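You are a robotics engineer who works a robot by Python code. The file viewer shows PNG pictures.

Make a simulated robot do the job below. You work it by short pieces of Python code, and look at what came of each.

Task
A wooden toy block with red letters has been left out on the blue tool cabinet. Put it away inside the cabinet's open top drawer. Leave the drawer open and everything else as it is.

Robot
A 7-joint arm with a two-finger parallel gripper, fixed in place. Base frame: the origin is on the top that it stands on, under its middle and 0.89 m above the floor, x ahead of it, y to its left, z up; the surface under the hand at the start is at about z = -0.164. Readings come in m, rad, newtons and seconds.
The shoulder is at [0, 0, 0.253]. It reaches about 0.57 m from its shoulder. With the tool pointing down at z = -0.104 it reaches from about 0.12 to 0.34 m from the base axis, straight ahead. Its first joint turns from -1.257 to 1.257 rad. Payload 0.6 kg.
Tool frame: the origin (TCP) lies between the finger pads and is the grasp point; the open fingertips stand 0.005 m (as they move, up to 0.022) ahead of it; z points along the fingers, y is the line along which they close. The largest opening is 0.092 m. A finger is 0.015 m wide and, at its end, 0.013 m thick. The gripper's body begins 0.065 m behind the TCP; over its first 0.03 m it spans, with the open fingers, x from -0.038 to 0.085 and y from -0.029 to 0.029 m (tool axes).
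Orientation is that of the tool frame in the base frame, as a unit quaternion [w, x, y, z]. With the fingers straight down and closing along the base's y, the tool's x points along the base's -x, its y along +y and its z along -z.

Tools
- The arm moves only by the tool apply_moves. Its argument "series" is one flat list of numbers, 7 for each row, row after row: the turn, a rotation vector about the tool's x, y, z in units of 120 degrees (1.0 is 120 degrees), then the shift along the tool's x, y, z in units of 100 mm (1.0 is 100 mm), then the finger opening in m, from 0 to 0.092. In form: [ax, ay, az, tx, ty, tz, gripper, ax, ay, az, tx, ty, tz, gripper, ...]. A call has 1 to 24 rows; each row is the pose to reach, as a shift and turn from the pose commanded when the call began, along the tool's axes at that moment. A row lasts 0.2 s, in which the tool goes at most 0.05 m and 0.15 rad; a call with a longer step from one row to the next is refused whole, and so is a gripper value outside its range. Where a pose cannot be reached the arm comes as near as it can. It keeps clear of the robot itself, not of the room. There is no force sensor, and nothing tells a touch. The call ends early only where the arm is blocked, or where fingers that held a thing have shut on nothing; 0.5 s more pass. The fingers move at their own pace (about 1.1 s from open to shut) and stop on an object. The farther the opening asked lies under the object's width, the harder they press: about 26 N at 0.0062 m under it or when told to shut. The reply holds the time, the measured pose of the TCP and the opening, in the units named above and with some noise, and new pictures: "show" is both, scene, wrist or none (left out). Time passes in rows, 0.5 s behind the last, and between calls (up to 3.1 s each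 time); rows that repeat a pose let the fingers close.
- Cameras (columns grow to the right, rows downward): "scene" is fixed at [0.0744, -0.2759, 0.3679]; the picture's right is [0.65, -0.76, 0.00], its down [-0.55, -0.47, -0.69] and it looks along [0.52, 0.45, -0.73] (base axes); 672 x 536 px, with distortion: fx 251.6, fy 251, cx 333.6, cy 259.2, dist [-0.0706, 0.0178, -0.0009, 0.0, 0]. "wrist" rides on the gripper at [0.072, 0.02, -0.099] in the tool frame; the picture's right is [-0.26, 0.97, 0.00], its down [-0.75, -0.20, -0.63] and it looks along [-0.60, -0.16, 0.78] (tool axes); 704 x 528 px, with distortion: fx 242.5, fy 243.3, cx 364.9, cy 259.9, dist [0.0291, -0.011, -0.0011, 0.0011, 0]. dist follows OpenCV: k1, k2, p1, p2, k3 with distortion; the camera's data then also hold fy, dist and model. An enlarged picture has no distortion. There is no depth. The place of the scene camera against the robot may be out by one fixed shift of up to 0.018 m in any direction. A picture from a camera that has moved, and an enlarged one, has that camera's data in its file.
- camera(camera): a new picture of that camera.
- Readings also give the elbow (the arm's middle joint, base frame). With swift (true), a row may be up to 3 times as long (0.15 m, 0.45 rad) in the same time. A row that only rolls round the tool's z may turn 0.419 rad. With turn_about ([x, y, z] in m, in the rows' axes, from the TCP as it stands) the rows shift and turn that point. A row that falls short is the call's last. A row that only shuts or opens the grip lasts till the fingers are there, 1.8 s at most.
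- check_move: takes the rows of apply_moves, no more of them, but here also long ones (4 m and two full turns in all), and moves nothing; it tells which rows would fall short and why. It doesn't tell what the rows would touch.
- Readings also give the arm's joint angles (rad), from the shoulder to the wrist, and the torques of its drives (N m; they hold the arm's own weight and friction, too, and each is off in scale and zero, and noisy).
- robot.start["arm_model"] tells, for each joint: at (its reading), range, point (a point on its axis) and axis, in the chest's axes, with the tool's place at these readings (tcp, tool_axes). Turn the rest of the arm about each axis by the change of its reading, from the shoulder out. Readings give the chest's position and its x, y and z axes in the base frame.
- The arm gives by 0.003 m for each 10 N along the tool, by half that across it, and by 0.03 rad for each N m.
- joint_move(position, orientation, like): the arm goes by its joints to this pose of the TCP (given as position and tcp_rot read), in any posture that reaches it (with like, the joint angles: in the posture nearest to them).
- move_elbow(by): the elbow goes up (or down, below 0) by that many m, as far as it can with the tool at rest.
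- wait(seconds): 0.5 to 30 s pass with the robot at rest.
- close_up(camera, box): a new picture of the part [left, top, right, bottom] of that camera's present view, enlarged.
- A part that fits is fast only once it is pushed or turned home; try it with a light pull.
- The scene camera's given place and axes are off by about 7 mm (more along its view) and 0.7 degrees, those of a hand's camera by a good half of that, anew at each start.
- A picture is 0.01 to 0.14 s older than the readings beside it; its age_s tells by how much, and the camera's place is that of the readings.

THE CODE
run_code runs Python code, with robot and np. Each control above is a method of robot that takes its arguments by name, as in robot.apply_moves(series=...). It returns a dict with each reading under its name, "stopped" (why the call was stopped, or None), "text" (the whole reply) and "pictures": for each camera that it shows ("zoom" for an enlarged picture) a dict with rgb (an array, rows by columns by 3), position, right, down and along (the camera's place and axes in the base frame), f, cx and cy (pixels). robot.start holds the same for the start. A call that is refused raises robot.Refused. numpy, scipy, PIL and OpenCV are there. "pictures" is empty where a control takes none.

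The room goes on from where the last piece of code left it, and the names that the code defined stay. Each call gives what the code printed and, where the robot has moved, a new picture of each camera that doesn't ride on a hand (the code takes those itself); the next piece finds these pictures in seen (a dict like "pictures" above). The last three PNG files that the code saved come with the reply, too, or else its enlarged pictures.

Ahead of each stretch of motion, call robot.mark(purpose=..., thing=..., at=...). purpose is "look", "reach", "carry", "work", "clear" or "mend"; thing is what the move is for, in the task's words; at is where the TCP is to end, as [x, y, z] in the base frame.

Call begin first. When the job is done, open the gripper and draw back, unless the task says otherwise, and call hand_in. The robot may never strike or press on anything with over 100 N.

Request:
begin()

```text
The code runs in /workdir/runs/start0.
t: 0.0
position: [0.2482, -0.0004, 0.2895]
tcp_rot: [0.0, 0.0, 1.0, -0.001]
finger_gap: 0.092
joint angles: [0.002, 0.208, -0.002, 1.274, 0.003, 1.658, -0.007]
joint torques: [-0.22, -3.22, -0.07, -2.19, -0.02, 0.06, 0.04]
elbow: [0.0637, -0.0001, 0.4329]
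chest position: [0.0007, 0.001, 0.2534]
chest axes: [[1.0, 0.0002, 0.0], [-0.0002, 1.0, 0.0], [0.0, 0.0, 1.0]]
at 0 s; pictures: scene
```

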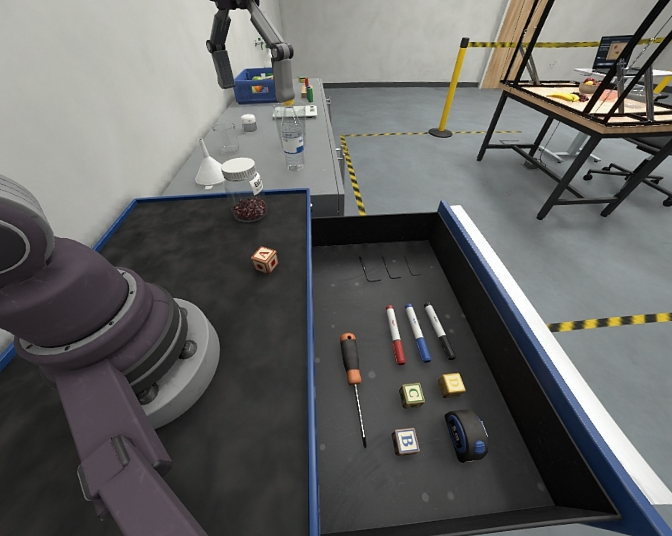

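```python
s=robot.start
for k,v in s.items():
    if k not in('pictures',): print(k, v)
for k,v in s['pictures'].items():
    print(k,{a:(b if a!='rgb' else b.shape) for a,b in v.items()})
from PIL import Image
r=robot.camera(camera='wrist'); w0=r['pictures']['wrist']; Image.fromarray(w0['rgb']).save('w0.png')
print({a:(b if a!='rgb' else b.shape) for a,b in w0.items()})
r=robot.close_up(camera='scene',box=[220,220,310,292]); z0=r['pictures']['zoom']; Image.fromarray(z0['rgb']).save('z0.png')
print({a:(b if a!='rgb' else b.shape) for a,b in z0.items()})
r=robot.close_up(camera='scene',box=[290,190,672,536]); z1=r['pictures']['zoom']; Image.fromarray(z1['rgb']).save('z1.png')
```

```text
stopped None
text t: 0.0
position: [0.2482, -0.0004, 0.2895]
tcp_rot: [0.0, 0.0, 1.0, -0.001]
finger_gap: 0.092
joint angles: [0.002, 0.208, -0.002, 1.274, 0.003, 1.658, -0.007]
joint torques: [-0.22, -3.22, -0.07, -2.19, -0.02, 0.06, 0.04]
elbow: [0.0637, -0.0001, 0.4329]
chest position: [0.0007, 0.001, 0.2534]
chest axes: [[1.0, 0.0002, 0.0], [-0.0002, 1.0, 0.0], [0.0, 0.0, 1.0]]
t 0.0
position [0.2482, -0.0004, 0.2895]
tcp_rot [0.0, 0.0, 1.0, -0.001]
finger_gap 0.092
joint angles [0.002, 0.208, -0.002, 1.274, 0.003, 1.658, -0.007]
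joint torques [-0.22, -3.22, -0.07, -2.19, -0.02, 0.06, 0.04]
elbow [0.0637, -0.0001, 0.4329]
chest position [0.0007, 0.001, 0.2534]
chest axes [[1.0, 0.0002, 0.0], [-0.0002, 1.0, 0.0], [0.0, 0.0, 1.0]]
arm_model {'at': [0.00105, 0.20769, -0.00175, 1.27496, 0.00419, 1.65876, -0.00733], 'range': [[-1.20428, 1.20428], [-1.46608, 2.05949], [-2.56563, 2.56563], [0.03491, 2.56563], [-1.46608, 1.46608], [-2.00713, 2.00713], [-3.00197, 3.00197]], 'point': [[0.0, 0.0, -0.103], [0.0, 0.0, 0.0], [0.0118, 0.0, 0.0558], [0.0613, -0.0001, 0.1813], [0.2017, -0.0005, 0.2164], [0.2486, -0.0008, 0.2205], [0.2486, -0.0008, 0.1625]], 'axis': [[0.0, 0.0, -1.0], [0.0011, 1.0, 0.0], [0.2063, -0.0002, 0.9785], [0.0028, 1.0, -0.0004], [0.088, -0.0006, -0.9961], [0.007, 1.0, 0.0], [0.0, 0.0, -1.0]], 'slides': [False, False, False, False, False, False, False], 'tcp': [0.2486, -0.0008, 0.0365], 'tool_axes': [[-1.0, -0.0002, 0.0], [-0.0002, 1.0, 0.0], [0.0, 0.0, -1.0]]}
scene {'position': array([ 0.0744, -0.2759,  0.3679]), 'right': array([ 0.6533, -0.7571,  0.    ]), 'down': array([-0.5491, -0.4738, -0.6884]), 'along': array([ 0.5212,  0.4498, -0.7253]), 'f': 251.6, 'cx': 333.6, 'cy': 259.2, 'fy': 251.0, 'dist': array([-0.0706,  0.0178, -0.0009,  0.    ,  0.    ]), 'model': 'radial', 'age_s': 0.103, 'rgb': (536, 672, 3)}
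wrist {'position': array([0.1756, 0.0179, 0.3884]), 'right': array([ 2.629e-01,  9.648e-01, -2.000e-04]), 'down': array([ 0.7542, -0.2054,  0.6237]), 'along': array([ 0.6017, -0.1641, -0.7817]), 'f': 242.5, 'cx': 364.9, 'cy': 259.9, 'fy': 243.3, 'dist': array([ 0.0291, -0.011 , -0.0011,  0.0011,  0.    ]), 'model': 'radial', 'age_s': 0.119, 'rgb': (528, 704, 3)}
{'position': array([0.1756, 0.0179, 0.3884]), 'right': array([ 2.629e-01,  9.648e-01, -2.000e-04]), 'down': array([ 0.7542, -0.2054,  0.6237]), 'along': array([ 0.6017, -0.1641, -0.7817]), 'f': 242.5, 'cx': 364.9, 'cy': 259.9, 'fy': 243.3, 'dist': array([ 0.0291, -0.011 , -0.0011,  0.0011,  0.    ]), 'model': 'radial', 'age_s': 0.119, 'rgb': (528, 704, 3)}
{'position': array([ 0.0744, -0.2759,  0.3679]), 'right': array([ 0.6533, -0.7571,  0.    ]), 'down': array([-0.5491, -0.4738, -0.6884]), 'along': array([ 0.5212,  0.4498, -0.7253]), 'f': 1841.9, 'cx': 844.6, 'cy': 292.2, 'age_s': 0.103, 'rgb': (538, 672, 3)}
at 0 s; pictures: w0.png, z0.png, z1.png
```

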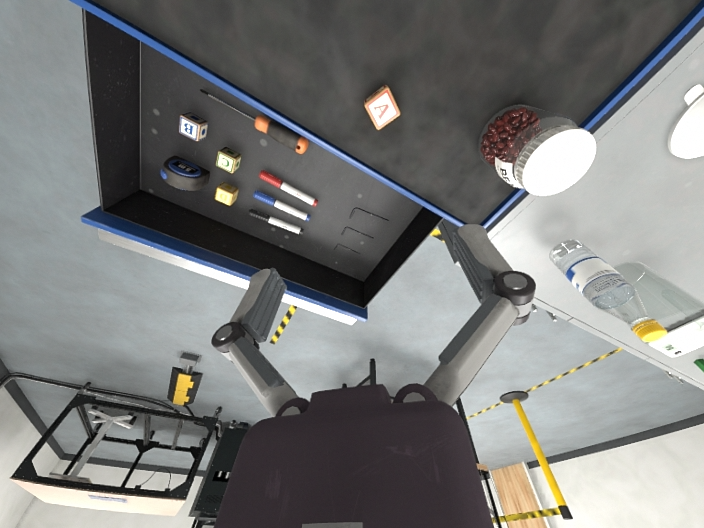

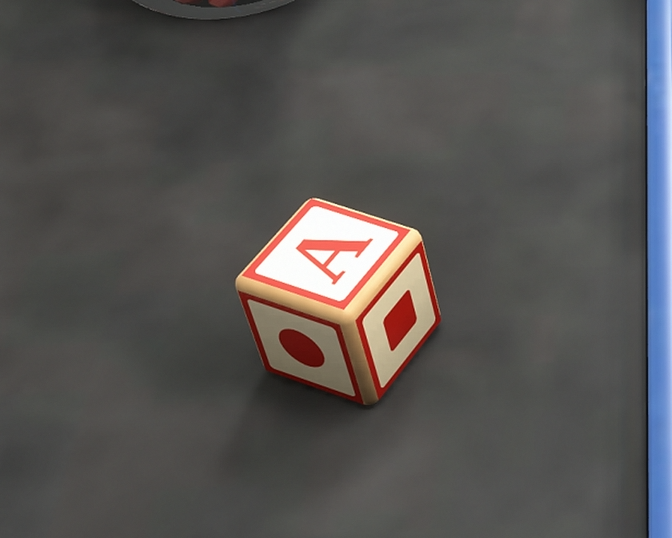

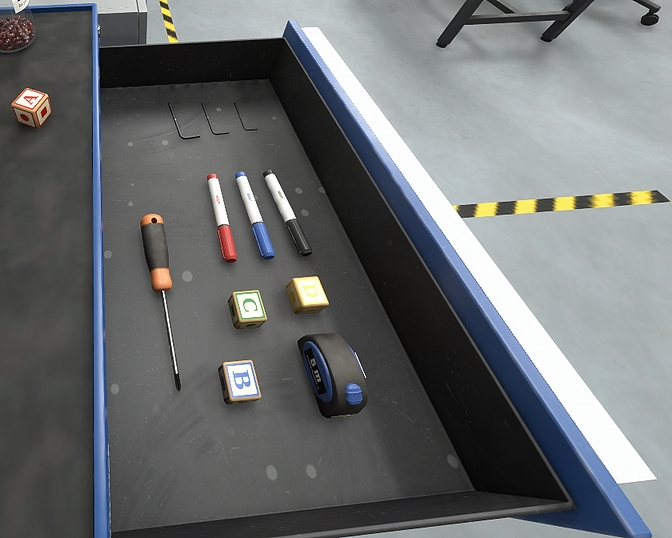

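```python
import cv2
from scipy.spatial.transform import Rotation as R
sc=s['pictures']['scene']
def ray(c,u,v):
    K=np.array([[c['f'],0,c['cx']],[0,c.get('fy',c['f']),c['cy']],[0,0,1]])
    d=np.array(c.get('dist',np.zeros(5)),float)
    p=cv2.undistortPointsIter(np.array([[[u,v]]],float),K,d,None,None,(3,100,1e-9))[0,0]
    r=p[0]*c['right']+p[1]*c['down']+c['along']
    return np.array(c['position']),r/np.linalg.norm(r)
def onz(c,u,v,z):
    o,d=ray(c,u,v); return o+d*(z-o[2])/d[2]
def tri(*obs):
    A=np.zeros((3,3));b=np.zeros(3);rs=[ray(*o) for o in obs]
    for o,d in rs:
        M=np.eye(3)-np.outer(d,d);A+=M;b+=M@o
    p=np.linalg.solve(A,b)
    return p,[np.linalg.norm(np.cross(p-o,d)) for o,d in rs]
def proj(c,p):
    q=np.array(p,float)-c['position']; q=np.array([q@c['right'],q@c['down'],q@c['along']])
    K=np.array([[c['f'],0,c['cx']],[0,c.get('fy',c['f']),c['cy']],[0,0,1]])
    return cv2.projectPoints(q[None],np.zeros(3),np.zeros(3),K,np.array(c.get('dist',np.zeros(5)),float))[0][0,0]
np.set_printoptions(precision=4,suppress=True)
r=robot.close_up(camera='wrist',box=[330,65,440,150]); z2=r['pictures']['zoom']; Image.fromarray(z2['rgb']).save('z2.png')
r=robot.close_up(camera='wrist',box=[160,70,460,330]); z3=r['pictures']['zoom']; Image.fromarray(z3['rgb']).save('z3.png')
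r=robot.close_up(camera='scene',box=[200,140,470,350]); z4=r['pictures']['zoom']; Image.fromarray(z4['rgb']).save('z4.png')
for n,a,b in [('A top',(z0,329,253),(w0,382,109)),('B',(sc,405,439),(w0,188,127)),('C',(sc,413,393),(w0,226,162)),('red cap',(sc,401,362),(w0,261,175)),('jar lid',(sc,239,165),(w0,560,163)),('cab corner',(sc,309,190),(w0,485,228))]:
    print(n,tri(a,b))
```

```text
A top (array([0.2257, 0.0245, 0.0513]), [np.float64(0.004722421917539393), np.float64(0.004722421917539365)])
B (array([ 0.1857, -0.3225, -0.114 ]), [np.float64(0.007395728448544495), np.float64(0.0073957284485444775)])
C (array([ 0.258 , -0.2974, -0.1199]), [np.float64(0.007599824331981394), np.float64(0.007599824331981493)])
red cap (array([ 0.3021, -0.2508, -0.1366]), [np.float64(0.006476149806229426), np.float64(0.006476149806229443)])
jar lid (array([0.3073, 0.1822, 0.1378]), [np.float64(0.005730144428734659), np.float64(0.005730144428734628)])
cab corner (array([0.4683, 0.1634, 0.0083]), [np.float64(0.012206382321693987), np.float64(0.012206382321693998)])
at 0 s; pictures: z2.png, z3.png, z4.png
```

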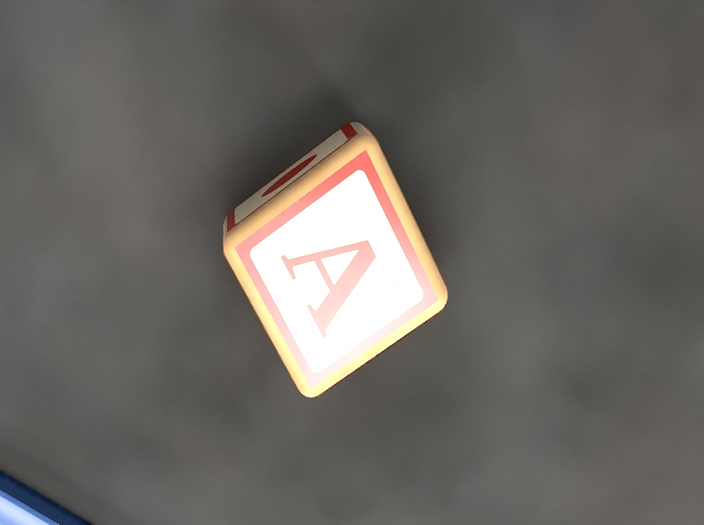

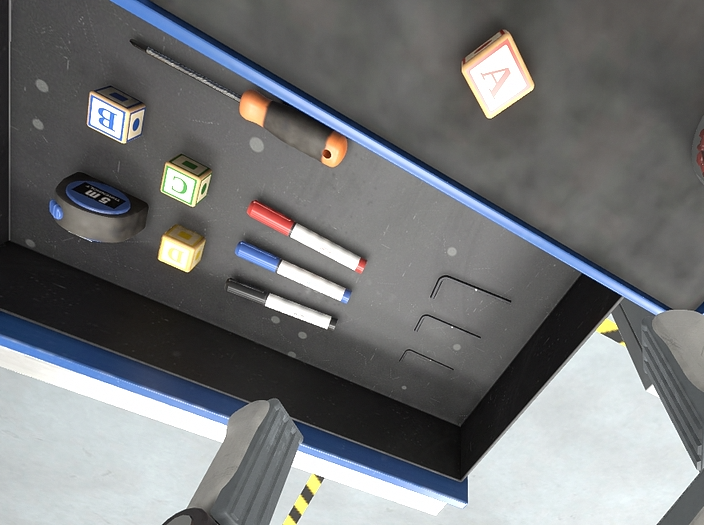

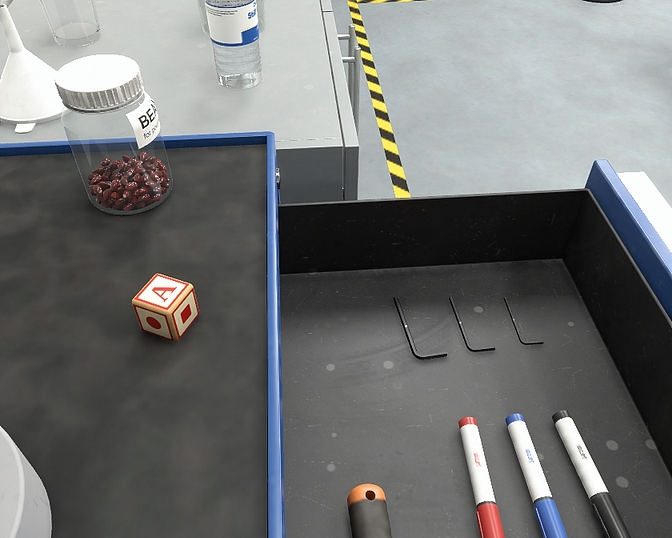

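```python
r=robot.close_up(camera='scene',box=[320,240,520,480]); z5=r['pictures']['zoom']; Image.fromarray(z5['rgb']).resize((z5['rgb'].shape[1]*2,z5['rgb'].shape[0]*2),Image.BICUBIC).save('z5.png')
r=robot.close_up(camera='wrist',box=[150,75,400,270]); z6=r['pictures']['zoom']; Image.fromarray(z6['rgb']).resize((z6['rgb'].shape[1]*2,z6['rgb'].shape[0]*2),Image.BICUBIC).save('z6.png')
r=robot.close_up(camera='scene',box=[180,0,330,120]); z7=r['pictures']['zoom']; Image.fromarray(z7['rgb']).save('z7.png')
print(z5['rgb'].shape,z6['rgb'].shape)
```

```text
(538, 672, 3) (525, 704, 3)
at 0 s; pictures: z5.png, z6.png, z7.png
```

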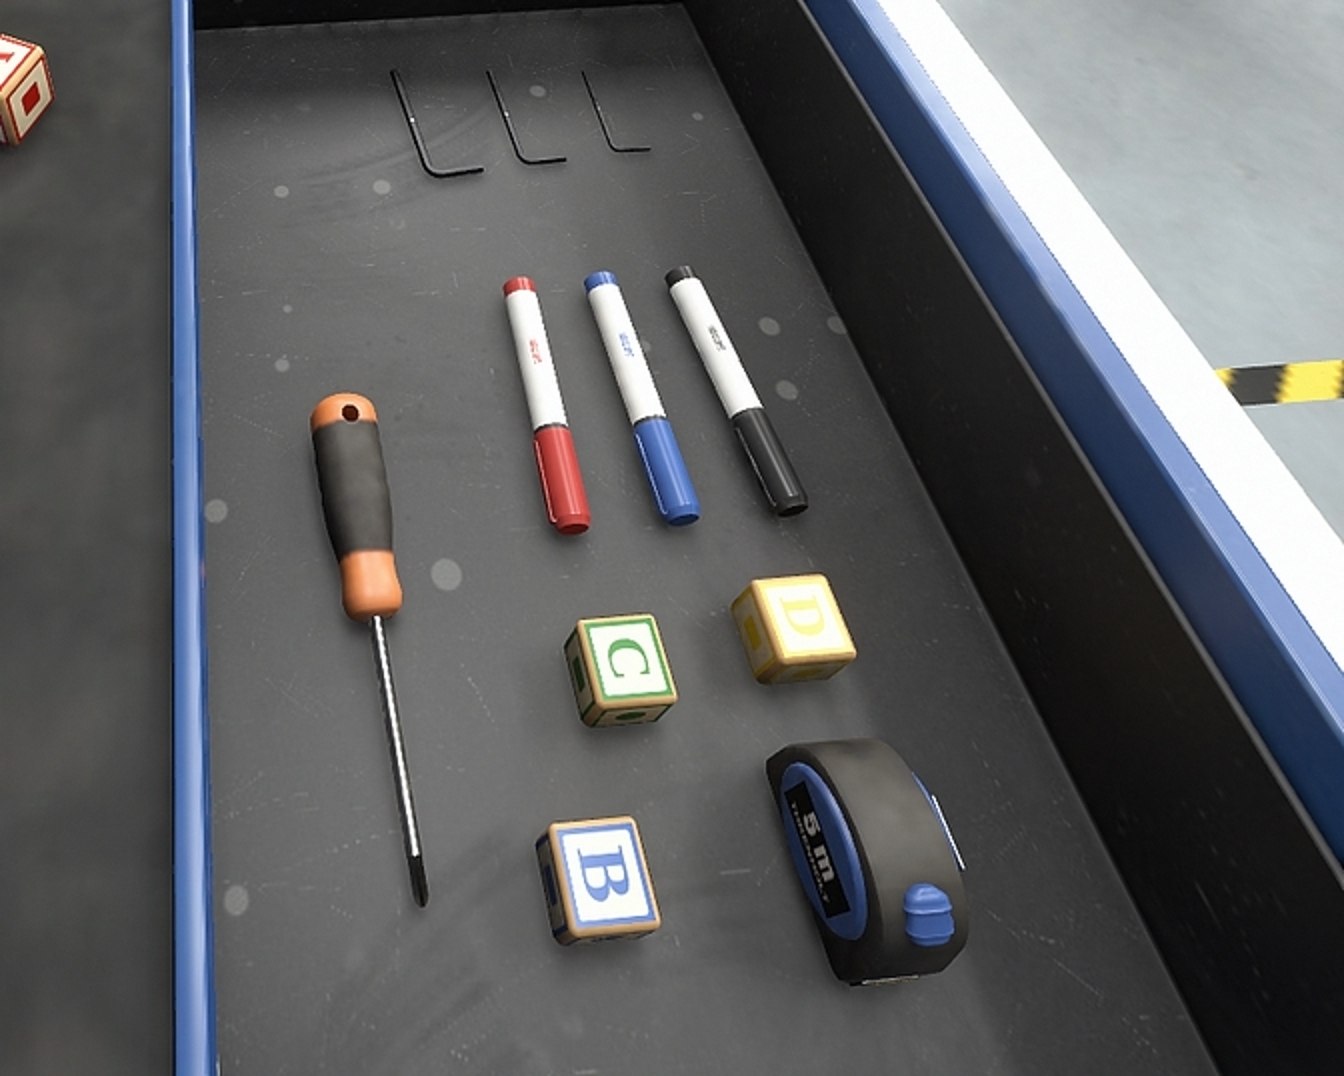

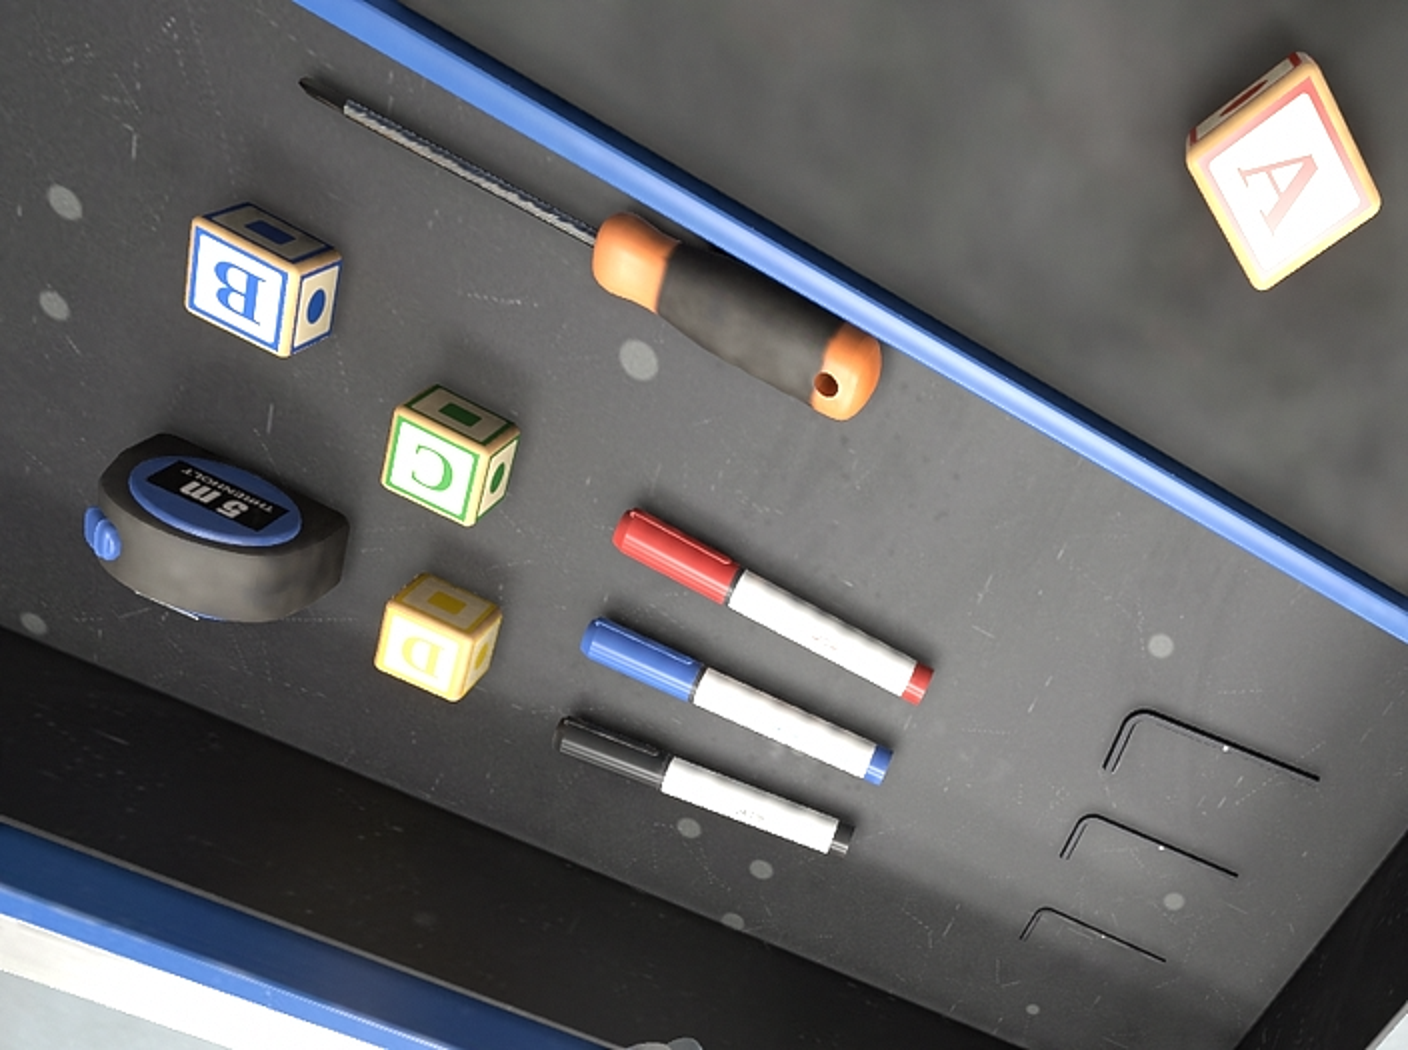

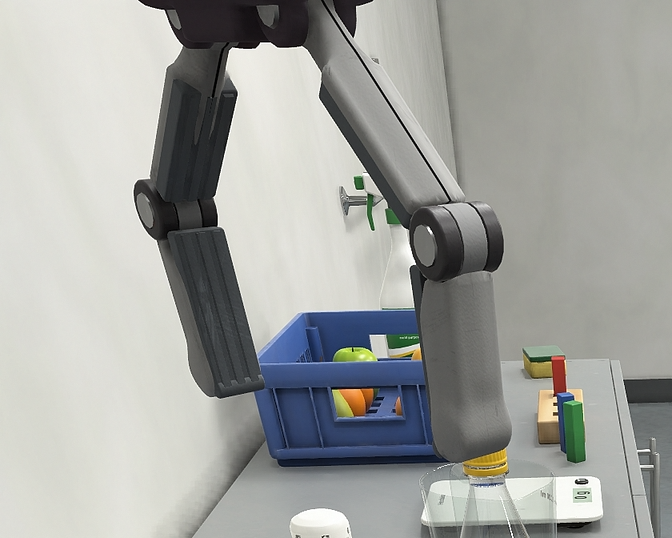

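```python
from scipy.optimize import least_squares
def h(u,v): return ((u+.5)/2-.5,(v+.5)/2-.5)
P=[ # scene obs, wrist obs, floor offset
((z5,*h(446,574)),(z6,*h(638,359)),0),
((z5,*h(381,187)),(z6,*h(1160,645)),0),
((z5,*h(769,326)),(z6,*h(761,869)),0),
((z5,*h(787,390)),(z6,*h(688,828)),0),
((z5,*h(537,91)),(z6,*h(1173,901)),0),
((z5,*h(697,116)),(z6,*h(1033,1009)),0),
((z5,*h(393,71)),(z6,*h(1319,778)),0.002),
((z5,*h(489,71)),(z6,*h(1238,875)),0.0015),
((z5,*h(583,71)),(z6,*h(1165,961)),0.001),
((z1,271.5,472),(z6,*h(65,202)),0),
((z1,310.5,471),(z6,*h(53,305)),0),
((z1,453,461),(z6,*h(33,624)),0),
((z5,*h(350,412)),(z6,*h(826,385)),None),
((z5,*h(423,906)),(z6,*h(299,82)),None),
((z5,*h(604,874)),(z6,*h(239,285)),None),
((z5,*h(627,659)),(z6,*h(431,465)),None),
# red frame's outer corners on top of A
((z0,313,199.5),(z2,436,300),None),
((z0,408.5,230.5),(z2,367,150),None),
((z0,343,309.5),(z2,235,247),None),
((z0,243,276),(z2,311,386),None),
]
for a,b,f in P: print(tri(a,b))
def adj(c,x):
    c=dict(c);M=R.from_rotvec(x[3:6]).as_matrix()
    c['position']=np.array(c['position'])+x[:3]
    for k in('right','down','along'): c[k]=M@c[k]
    return c
X0=np.array([tri(a,b)[0] for a,b,f in P])
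def res(x,zfs=0.05):
    xs,xw,zf=x[:6],x[6:12],x[12];X=x[13:].reshape(-1,3)
    out=list(xs[:3]/0.009)+list(xs[3:]/0.009)+list(xw[:3]/0.003)+list(xw[3:]/0.006)+[(zf+0.164)/zfs]
    for (a,b,f),p in zip(P,X):
        out+=list((proj(adj(a[0],xs),p)-a[1:])/a[0]['f']/0.001)
        out+=list((proj(adj(b[0],xw),p)-b[1:])/b[0]['f']/0.001)
        if f is not None: out.append((p[2]-zf-f)/0.0005)
    return np.array(out)
for zfs in(0.05,0.001):
    o=least_squares(res,np.r_[np.zeros(12),-0.16,X0.ravel()],args=(zfs,),x_scale=0.01)
    print(o.cost,o.x[:13]);print(o.x[13:].reshape(-1,3))
for y in(-.046,.046): print(proj(z7,[0.2482,y,0.2845]),proj(adj(z7,o.x[:6]),[0.2482,y,0.2845]))
```

```text
(array([ 0.2479, -0.2181, -0.1501]), [np.float64(0.007057206008061183), np.float64(0.007057206008061197)])
(array([ 0.4067, -0.0592, -0.1443]), [np.float64(0.0070696461954297875), np.float64(0.007069646195429892)])
(array([ 0.4683, -0.278 , -0.1464]), [np.float64(0.008785118600364208), np.float64(0.00878511860036426)])
(array([ 0.4384, -0.3009, -0.1468]), [np.float64(0.008676116800600861), np.float64(0.008676116800600882)])
(array([ 0.5355, -0.0899, -0.1429]), [np.float64(0.00803957403766341), np.float64(0.008039574037663436)])
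(array([ 0.5837, -0.1796, -0.1439]), [np.float64(0.008894450949978013), np.float64(0.008894450949977924)])
(array([ 0.4868, -0.0073, -0.1412]), [np.float64(0.008188982483948252), np.float64(0.00818898248394839)])
(array([ 0.5294, -0.0558, -0.1423]), [np.float64(0.008521306114515683), np.float64(0.00852130611451574)])
(array([ 0.57  , -0.1039, -0.142 ]), [np.float64(0.008659890669223885), np.float64(0.008659890669223885)])
(array([ 0.1488, -0.3914, -0.1565]), [np.float64(0.007331022366774214), np.float64(0.007331022366774202)])
(array([ 0.1751, -0.4205, -0.1549]), [np.float64(0.007413346377103425), np.float64(0.007413346377103446)])
(array([ 0.2755, -0.5258, -0.1527]), [np.float64(0.008907971387651271), np.float64(0.008907971387651353)])
(array([ 0.2687, -0.143 , -0.1167]), [np.float64(0.006475976541320458), np.float64(0.006475976541320332)])
(array([ 0.1405, -0.2822, -0.1486]), [np.float64(0.006469064898128234), np.float64(0.006469064898128281)])
(array([ 0.1875, -0.3268, -0.1213]), [np.float64(0.007675219334826954), np.float64(0.007675219334826987)])
(array([ 0.2571, -0.2979, -0.1178]), [np.float64(0.007960867254714742), np.float64(0.007960867254714751)])
(array([0.2353, 0.0425, 0.0512]), [np.float64(0.0043041143677787), np.float64(0.004304114367778619)])
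(array([0.226 , 0.0249, 0.0514]), [np.float64(0.02404467997483736), np.float64(0.024044679974837314)])
(array([0.2169, 0.0078, 0.0505]), [np.float64(0.004206271699394117), np.float64(0.004206271699394186)])
(array([0.2226, 0.0212, 0.0622]), [np.float64(0.014808627949069229), np.float64(0.014808627949069252)])
5833.2254526943825 [ 0.0274  0.0171  0.0419  0.0315  0.1141  0.0244 -0.003  -0.0019 -0.0052
 -0.075   0.0473 -0.0137 -0.021 ]
[[ 0.2001 -0.1969 -0.0224]
 [ 0.3205 -0.0707 -0.0198]
 [ 0.3684 -0.2423 -0.0216]
 [ 0.3462 -0.2608 -0.0216]
 [ 0.4159 -0.0951 -0.0205]
 [ 0.4518 -0.1642 -0.0213]
 [ 0.3785 -0.0316 -0.0176]
 [ 0.4101 -0.0689 -0.0189]
 [ 0.4408 -0.1059 -0.0198]
 [ 0.1212 -0.34   -0.0233]
 [ 0.1423 -0.3627 -0.022 ]
 [ 0.2216 -0.4415 -0.0185]
 [ 0.2188 -0.1356  0.0002]
 [ 0.1147 -0.2525 -0.0268]
 [ 0.1546 -0.2884 -0.0047]
 [ 0.2106 -0.263  -0.0029]
 [ 0.201   0.016   0.1419]
 [ 0.1883  0.0094  0.1277]
 [ 0.1881 -0.009   0.1375]
 [ 0.1995 -0.0008  0.152 ]]
5870.705785909037 [ 0.0053 -0.0537  0.041   0.0216  0.1079  0.0192 -0.0006  0.006  -0.0094
 -0.0655  0.0452 -0.0117 -0.1635]
[[ 0.2137 -0.2543 -0.1642]
 [ 0.3749 -0.0869 -0.1626]
 [ 0.4383 -0.3151 -0.1638]
 [ 0.4087 -0.3397 -0.1638]
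 [ 0.5026 -0.1194 -0.1632]
 [ 0.5502 -0.2115 -0.1637]
 [ 0.4532 -0.0346 -0.1605]
 [ 0.4952 -0.0845 -0.1616]
 [ 0.536  -0.1339 -0.1624]
 [ 0.1087 -0.4435 -0.1652]
 [ 0.1367 -0.474  -0.1642]
 [ 0.2427 -0.581  -0.1618]
 [ 0.2382 -0.1731 -0.1327]
 [ 0.1003 -0.3271 -0.1681]
 [ 0.153  -0.3747 -0.139 ]
 [ 0.2272 -0.3414 -0.1366]
 [ 0.214   0.027   0.0543]
 [ 0.197   0.0181  0.0363]
 [ 0.1966 -0.0065  0.0495]
 [ 0.2117  0.0044  0.0679]]
[432.0377 525.7048] [378.5772 583.2762]
[230.2383 459.259 ] [218.2592 523.9885]
at 0 s; pictures: none, as the robot has not moved
```

```python
r=robot.close_up(camera='scene',box=[240,241,290,281]); z8=r['pictures']['zoom']; Image.fromarray(z8['rgb']).save('z8.png')
r=robot.close_up(camera='wrist',box=[348,82,418,134]); z9=r['pictures']['zoom']; Image.fromarray(z9['rgb']).save('z9.png')
```

```text
at 0 s; pictures: z8.png, z9.png
```

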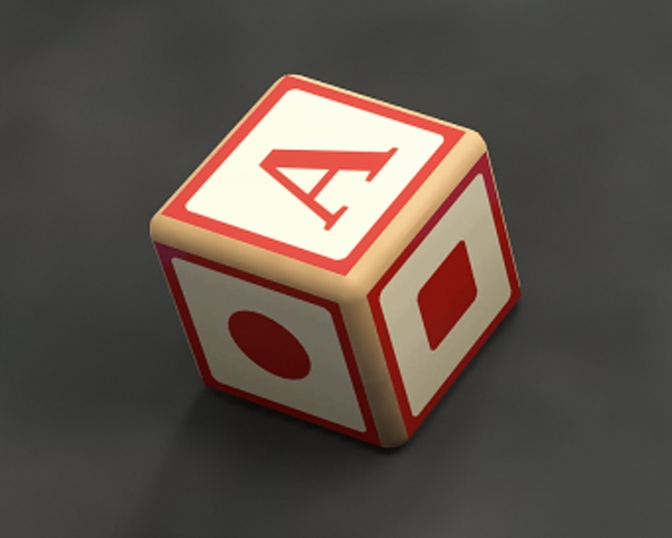

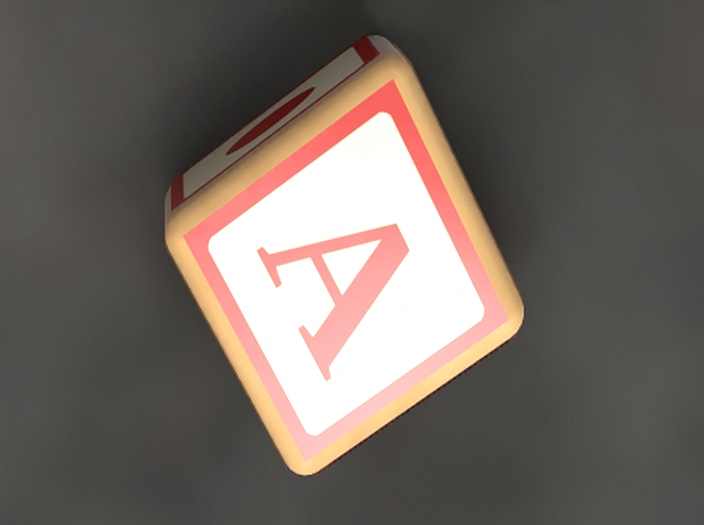

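```python
P=P[:16]
X0=X0[:16]
# cube: local u = away from circle face, v = apex side
def cubepts(c):
    cx,cy,zb,sd,e,th=c;a=sd/2;b=a-e
    M=R.from_euler('z',th).as_matrix();C=np.array([cx,cy,zb+a])
    return lambda *l: C+M@np.array([{'a':a,'A':-a,'b':b,'B':-b}[k] for k in l])
CO=[('s',z8,162,214,'Bba'),('s',z8,347,276,'BBa'),('s',z8,465,133,'bBa'),('s',z8,286,76,'bba'),
('s',z8,155,243,'Abb'),('s',z8,338,304,'ABb'),('s',z8,380,446,'ABB'),('s',z8,207,386,'AbB'),
('s',z8,368,296,'BAb'),('s',z8,487,152,'bAb'),('s',z8,520,295,'bAB'),('s',z8,409,438,'BAB'),
('w',z9,394,79,'Bba'),('w',z9,184,235,'BBa'),('w',z9,306,461,'bBa'),('w',z9,508,316,'bba')]
def res2(x,zfs,zbs):
    out=list(res(x[:-6],zfs)); f=cubepts(x[-6:])
    for k,c,u,v,l in CO:
        out+=list((proj(adj(c,x[:6] if k=='s' else x[6:12]),f(*l))-[u,v])/c['f']/0.001)
    out.append(x[-4]/zbs)
    return np.array(out)
for zfs,zbs in((0.05,0.05),(0.001,0.05),(0.05,0.001),(0.002,0.002)):
    o=least_squares(res2,np.r_[np.zeros(12),-0.16,X0.ravel(),0.226,0.025,0,0.035,0.003,0.3],args=(zfs,zbs),x_scale=0.01)
    print(o.cost,o.x[:13],o.x[-6:])
    for y in(-.046,.046): print(proj(adj(z7,o.x[:6]),[0.2482,y,0.2845]))
print(o.x[13:-6].reshape(-1,3))
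```

```text
9.394665185138455 [-0.0034  0.0012 -0.0091  0.003   0.0061 -0.0034  0.0004 -0.0001  0.001
 -0.0024 -0.0066  0.002  -0.1554] [0.2262 0.0263 0.0069 0.0343 0.0028 0.3071]
[437.2807 481.0487]
[230.1812 421.0253]
9.539511611547589 [-0.0048 -0.0026 -0.0098  0.0028  0.0061 -0.0035  0.0005  0.0003  0.0008
 -0.0022 -0.0066  0.0021 -0.164 ] [0.2272 0.0269 0.001  0.0349 0.0028 0.3071]
[431.1231 473.5677]
[226.1815 414.9111]
9.58353034902717 [-0.005  -0.0031 -0.0101  0.0028  0.0059 -0.0035  0.0006  0.0003  0.0006
 -0.0022 -0.0067  0.0021 -0.1651] [0.2273 0.027  0.0001 0.0349 0.0028 0.3071]
[430.2474 471.9337]
[225.5204 413.5325]
9.601490583897489 [-0.0049 -0.0027 -0.0103  0.0029  0.0057 -0.0034  0.0005  0.0003  0.0005
 -0.0022 -0.0068  0.002  -0.1642] [0.2273 0.0269 0.0005 0.0349 0.0028 0.3072]
[430.7522 471.8157]
[225.7313 413.3832]
[[ 0.2482 -0.2221 -0.1642]
 [ 0.4131 -0.0597 -0.1642]
 [ 0.4751 -0.2839 -0.1642]
 [ 0.4441 -0.3071 -0.1642]
 [ 0.547  -0.091  -0.1642]
 [ 0.5958 -0.1833 -0.1642]
 [ 0.4966 -0.0058 -0.1623]
 [ 0.54   -0.0559 -0.1628]
 [ 0.5825 -0.1054 -0.1632]
 [ 0.1469 -0.3952 -0.1643]
 [ 0.1734 -0.425  -0.1641]
 [ 0.2754 -0.5329 -0.1643]
 [ 0.2698 -0.1459 -0.1318]
 [ 0.1387 -0.2861 -0.1582]
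 [ 0.1861 -0.3312 -0.1308]
 [ 0.2571 -0.3028 -0.1299]]
at 0 s; pictures: none, as the robot has not moved
```

```python
xs,xw=o.x[:6].copy(),o.x[6:12].copy(); cube=o.x[-6:].copy()
S=adj(sc,xs);W=adj(w0,xw)
# cabinet edge
for z in (0,0.005,0.01,0.015):
    a=[onz(adj(z5,xs),*h(*p),z)[:2] for p in[(192,20),(203,500),(217,1050)]]
    b=[onz(adj(z6,xw),*h(*p),z)[:2] for p in[(294,1),(880,340),(1405,641)]]
    d=a[0]-a[2];d/=np.linalg.norm(d);n=np.array([d[1],-d[0]])
    print(z,d,np.degrees(np.arctan2(d[1],d[0])),[round(p@n,4) for p in a+b])
def ortho(c,z,x0=0.05,x1=0.65,y0=-0.5,y1=0.15,k=1600):
    H=int((x1-x0)*k);Wd=int((y1-y0)*k)
    X,Y=np.meshgrid(x1-np.arange(H)/k,y1-np.arange(Wd)/k,indexing='ij')
    q=np.stack([X,Y,np.full_like(X,z)],-1).reshape(-1,3)-c['position']
    q=q@np.array([c['right'],c['down'],c['along']]).T
    K=np.array([[c['f'],0,c['cx']],[0,c.get('fy',c['f']),c['cy']],[0,0,1]])
    uv=cv2.projectPoints(q,np.zeros(3),np.zeros(3),K,np.array(c.get('dist',np.zeros(5)),float))[0].reshape(H,Wd,2).astype(np.float32)
    im=cv2.remap(c['rgb'],uv[...,0],uv[...,1],cv2.INTER_CUBIC)
    px=lambda x,y:(int((y1-y)*k),int((x1-x)*k))
    for x in np.arange(x0,x1,0.05):
        cv2.line(im,px(x,y0),px(x,y1),(0,160,0),1);cv2.putText(im,'%.2f'%x,px(x,y1),0,0.5,(255,255,0),1)
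    for y in np.arange(y0,y1,0.05):
        cv2.line(im,px(x0,y),px(x1,y),(0,160,0),1);cv2.putText(im,'%.2f'%y,px(x1-0.01,y),0,0.5,(255,255,0),1)
    return im,px
im,px=ortho(S,-0.164)
a=[onz(adj(z5,xs),*h(*p),0.008)[:2] for p in[(192,20),(217,1050)]]
d=a[0]-a[1];d/=np.linalg.norm(d);n=np.array([d[1],-d[0]]);edge=a[0]@n
cv2.line(im,px(*(a[0]+d*.3)),px(*(a[1]-d*.3)),(255,0,0),2)
for rr in(0.3,0.34):cv2.circle(im,px(0,0),int(rr*1600),(255,0,255),1)
Image.fromarray(im).save('o.png');print(edge,d,n)
```

```text
0 [0.7069 0.7073] 45.0149174831455 [np.float64(0.2274), np.float64(0.2272), np.float64(0.2274), np.float64(0.2295), np.float64(0.2298), np.float64(0.2295)]
0.005 [0.7069 0.7073] 45.0149174831455 [np.float64(0.2277), np.float64(0.2274), np.float64(0.2277), np.float64(0.228), np.float64(0.2283), np.float64(0.228)]
0.01 [0.7069 0.7073] 45.0149174831455 [np.float64(0.2279), np.float64(0.2277), np.float64(0.2279), np.float64(0.2265), np.float64(0.2268), np.float64(0.2265)]
0.015 [0.7069 0.7073] 45.0149174831455 [np.float64(0.2282), np.float64(0.228), np.float64(0.2282), np.float64(0.225), np.float64(0.2253), np.float64(0.225)]
0.2278193716063235 [0.7069 0.7073] [ 0.7073 -0.7069]
at 0 s; pictures: o.png
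```

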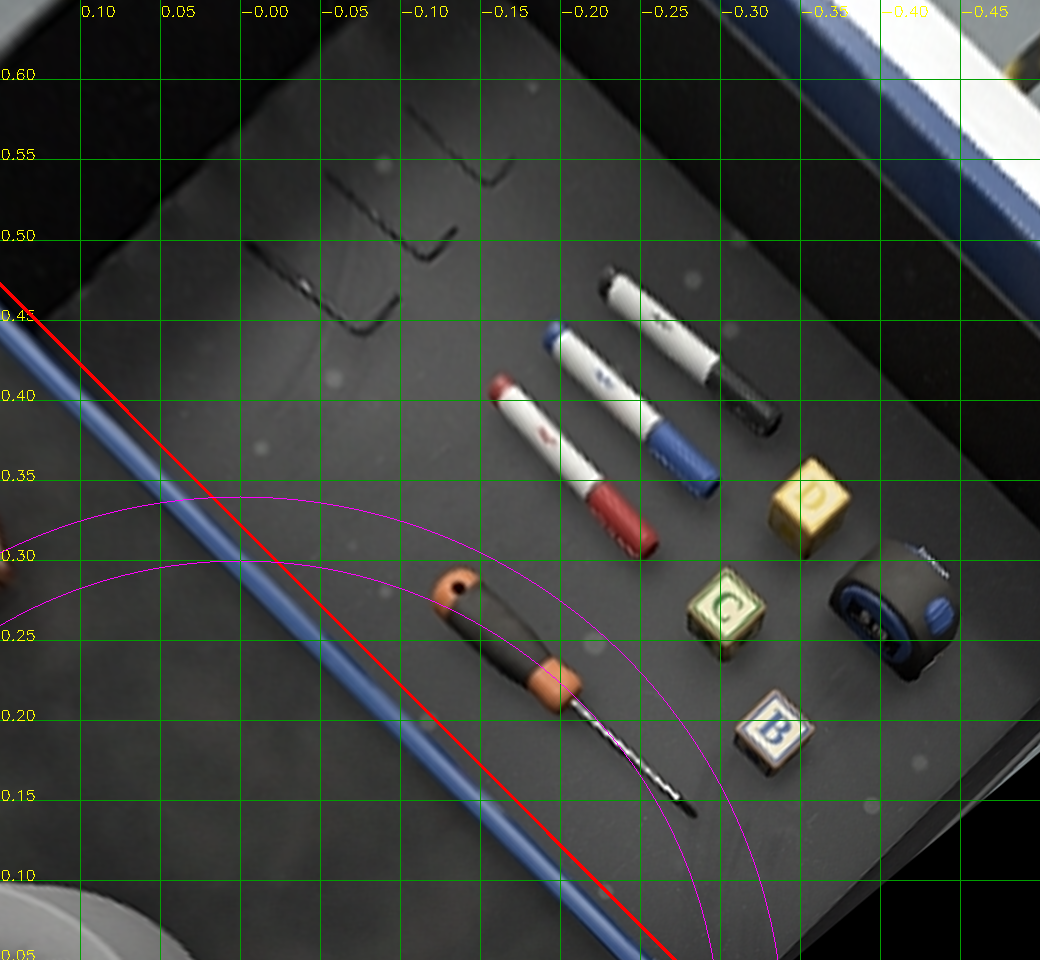

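```python
R0=np.diag([-1.,1,-1])
def ori(yaw,tilt): return R.from_euler('z',yaw,degrees=True).as_matrix()@R0@R.from_euler('y',tilt,degrees=True).as_matrix()
cmd=[np.array([0.2484,-0.0006,0.2895]),R0.copy()]
def rows(poses):
    out=[]
    for p,M,g in poses:
        out+=list(R.from_matrix(cmd[1].T@M).as_rotvec()/np.radians(120))+list(cmd[1].T@(np.array(p)-cmd[0])/0.1)+[g]
    return [float(v) for v in out]
T=16
Mg=ori(np.degrees(cube[5])+90,T);print(Mg)
G=np.array([cube[0],cube[1],0.0195])-0.009*Mg[:,2]
n3=np.r_[n,0];d3=np.r_[d,0]
for yawp,dp in((130,0.06),(135,0.08)):
    Mp=ori(yawp,T)
    Pl=n3*0.35+d3*dp+[0,0,-0.164+0.0195]-0.009*Mp[:,2]
    path=[(G-0.07*Mg[:,2],Mg,.07),(G,Mg,.07),(G+[0,0,.05],Mg,.07),(np.r_[Pl[:2],0.06],Mp,.07),(Pl,Mp,.07),(Pl-[0,0,0.004],Mp,.07)]
    print(G,Pl);print(robot.check_move(series=rows(path))['text'])
# screwdriver / marker edges in n,d
Z5=adj(z5,xs)
for nm,u,v,z in[('handle',388,490,-0.148),('handle',401,595,-0.15),('handle end',345,394,-0.148),('marker',553,525,-0.155),('marker',533,435,-0.155),('marker',504,288,-0.155),('C',578,618,-0.13)]:
    p=onz(Z5,*h(u,v),z);print(nm,p@n3,p@d3)
```

```text
[[ 0.2906 -0.9532  0.0833]
 [-0.9163 -0.3023 -0.2627]
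 [ 0.2756  0.     -0.9613]]
[0.2265 0.0293 0.0282] [ 0.2884 -0.2031 -0.1358]
every row is in reach
[0.2265 0.0293 0.0282] [ 0.3024 -0.1891 -0.1358]
every row is in reach
handle 0.30890364240689966 0.05390732177993981
handle 0.30809936129468307 0.0065174183231084155
handle end 0.2939550376204966 0.10528423636925538
marker 0.3862241486713061 0.03363865555043286
marker 0.38744243916940857 0.07881056024508849
marker 0.39185773546340835 0.1657132797264458
C 0.3801835936781677 -0.014824937759061869
at 0 s; pictures: scene
```

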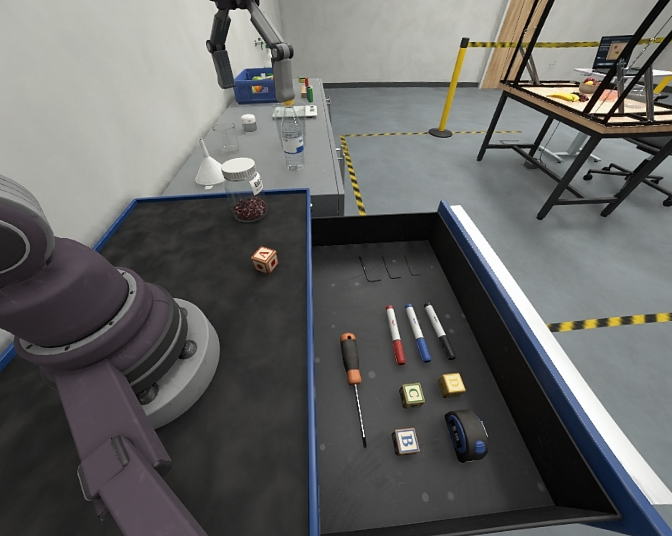

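```python
from scipy.spatial.transform import Slerp
def ease(N,a=0.25):
    t=(np.arange(N*20)+.5)/(N*20);v=np.minimum(1,np.minimum(t,1-t)/a);v=np.sin(v*np.pi/2)
    c=np.cumsum(v);return (c/c[-1])[19::20]
def go(poses,show='both'):
    r=robot.apply_moves(series=rows(poses),show=show)
    print(r['text'])
    if r['stopped'] is None: cmd[0]=np.array(poses[-1][0]);cmd[1]=poses[-1][1]
    return r
yg=np.degrees(cube[5])+90
pre=G-0.07*Mg[:,2]
p0=cmd[0].copy();c1=pre-0.08*Mg[:,2]
poses=[]
for t in ease(18):
    poses.append(((1-t)**2*p0+2*t*(1-t)*c1+t*t*pre,ori(yg*t,T*t),0.092-(0.092-0.066)*t))
robot.mark(purpose='reach',thing='wooden toy block with red letters',at=[float(v) for v in G])
r=go(poses)
w1=r['pictures']['wrist'];Image.fromarray(w1['rgb']).save('w1.png')
f=cubepts(cube)
uv=np.array([proj(w1,f(*l)) for l in('Bba','BBa','bBa','bba')]);c=uv.mean(0)
za=robot.close_up(camera='wrist',box=[int(c[0]-80),int(c[1]-60),int(c[0]+80),int(c[1]+60)])['pictures']['zoom']
im=za['rgb'].copy()
for l in('Bba','BBa','bBa','bba','BAb','bAb','bAB','BAB'):
    q=proj(za,f(*l));print(l,q);cv2.circle(im,tuple(int(v) for v in q),3,(0,255,0),-1)
Image.fromarray(im).save('za.png')
```

```text
t: 4.2
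position: [0.2199, 0.0483, 0.0953]
tcp_rot: [0.082, 0.799, -0.584, 0.114]
finger_gap: 0.0657
joint angles: [-0.817, 0.473, -0.405, 2.108, 0.124, 0.628, -1.501]
joint torques: [-0.26, -3.19, -0.49, -1.16, 0.34, -0.01, 0.05]
elbow: [0.0781, 0.0678, 0.4147]
joints allow a turn about the tool's z of: [4.538, -1.571]
chest position: [0.0007, 0.001, 0.2534]
chest axes: [[1.0, 0.0, 0.0], [0.0, 1.0, 0.0], [0.0, 0.0, 1.0]]
Bba [462.1053 336.0037]
BBa [420.4827 149.0005]
bBa [238.439  198.5536]
bba [289.7234 377.4849]
BAb [416.758  129.3742]
bAb [236.4932 179.0396]
bAB [265.793  167.9798]
BAB [421.49   125.0066]
at 4 s; pictures: scene, w1.png, za.png
```

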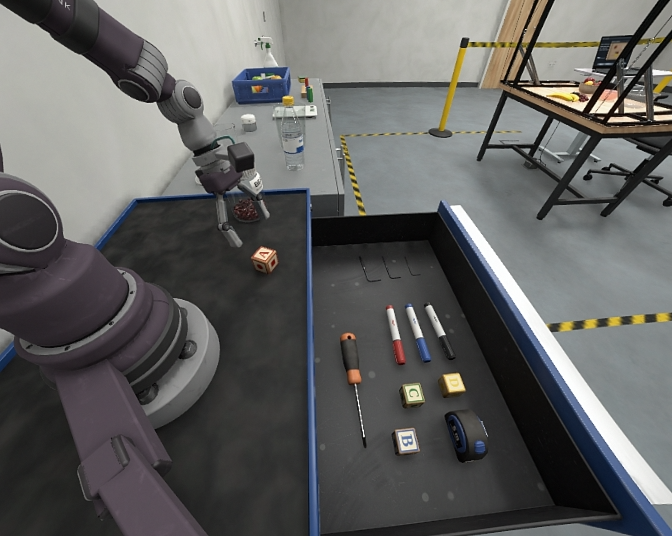

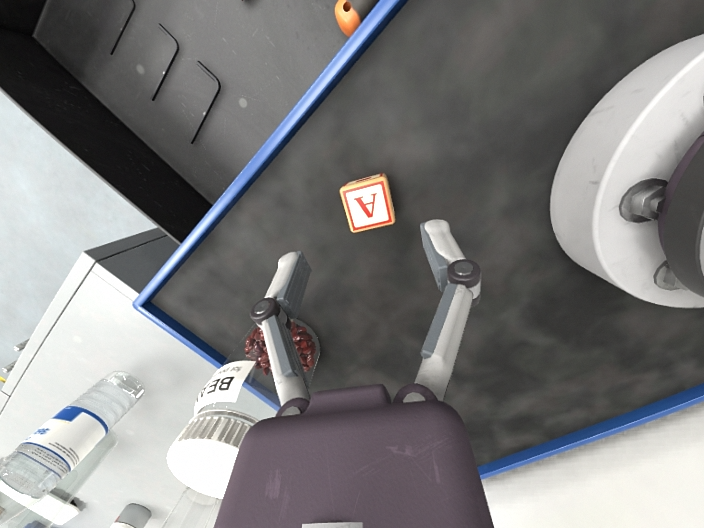

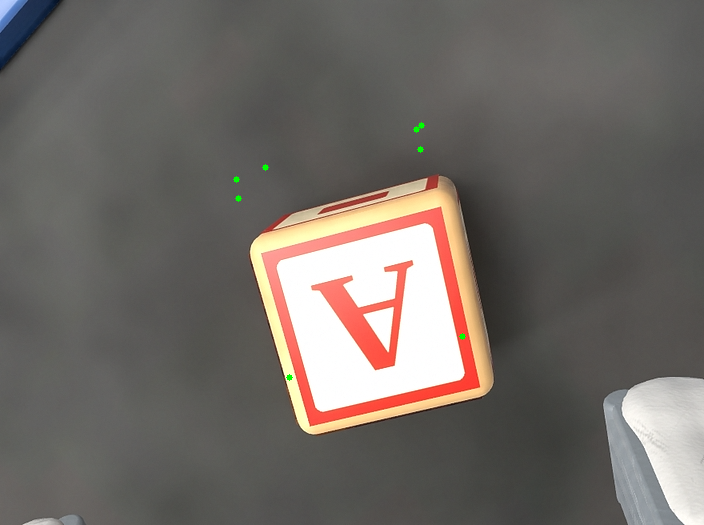

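```python
r1=r
zb=robot.close_up(camera='wrist',box=[90,0,370,200])['pictures']['zoom'];Image.fromarray(zb['rgb']).save('zb.png')
zc=robot.close_up(camera='scene',box=[175,130,300,280])['pictures']['zoom'];Image.fromarray(zc['rgb']).resize((1344,1076),Image.BICUBIC).save('zc.png')
zd=robot.close_up(camera='wrist',box=[230,160,500,360])['pictures']['zoom'];Image.fromarray(zd['rgb']).resize((1408,1050),Image.BICUBIC).save('zd.png')
for c in(w1,za,zb,zd):print({a:(b if a!='rgb' else b.shape) for a,b in c.items()})
```

```text
{'position': array([0.2138, 0.0012, 0.2095]), 'right': array([-0.9956, -0.0529, -0.0771]), 'down': array([-0.079 ,  0.9171,  0.3907]), 'along': array([ 0.05  ,  0.395 , -0.9173]), 'f': 242.5, 'cx': 364.9, 'cy': 259.9, 'fy': 243.3, 'dist': array([ 0.0291, -0.011 , -0.0011,  0.0011,  0.    ]), 'model': 'radial', 'age_s': 0.117, 'rgb': (528, 704, 3)}
{'position': array([0.2138, 0.0012, 0.2095]), 'right': array([-0.9956, -0.0529, -0.0771]), 'down': array([-0.079 ,  0.9171,  0.3907]), 'along': array([ 0.05  ,  0.395 , -0.9173]), 'f': 1070.2, 'cx': 360.5, 'cy': 554.1, 'age_s': 0.117, 'rgb': (525, 704, 3)}
{'position': array([0.2138, 0.0012, 0.2095]), 'right': array([-0.9956, -0.0529, -0.0771]), 'down': array([-0.079 ,  0.9171,  0.3907]), 'along': array([ 0.05  ,  0.395 , -0.9173]), 'f': 612.3, 'cx': 691.1, 'cy': 660.1, 'age_s': 0.117, 'rgb': (525, 704, 3)}
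{'position': array([0.2138, 0.0012, 0.2095]), 'right': array([-0.9956, -0.0529, -0.0771]), 'down': array([-0.079 ,  0.9171,  0.3907]), 'along': array([ 0.05  ,  0.395 , -0.9173]), 'f': 637.4, 'cx': 352.2, 'cy': 261.6, 'age_s': 0.117, 'rgb': (525, 704, 3)}
at 4 s; pictures: zb.png, zc.png, zd.png
```

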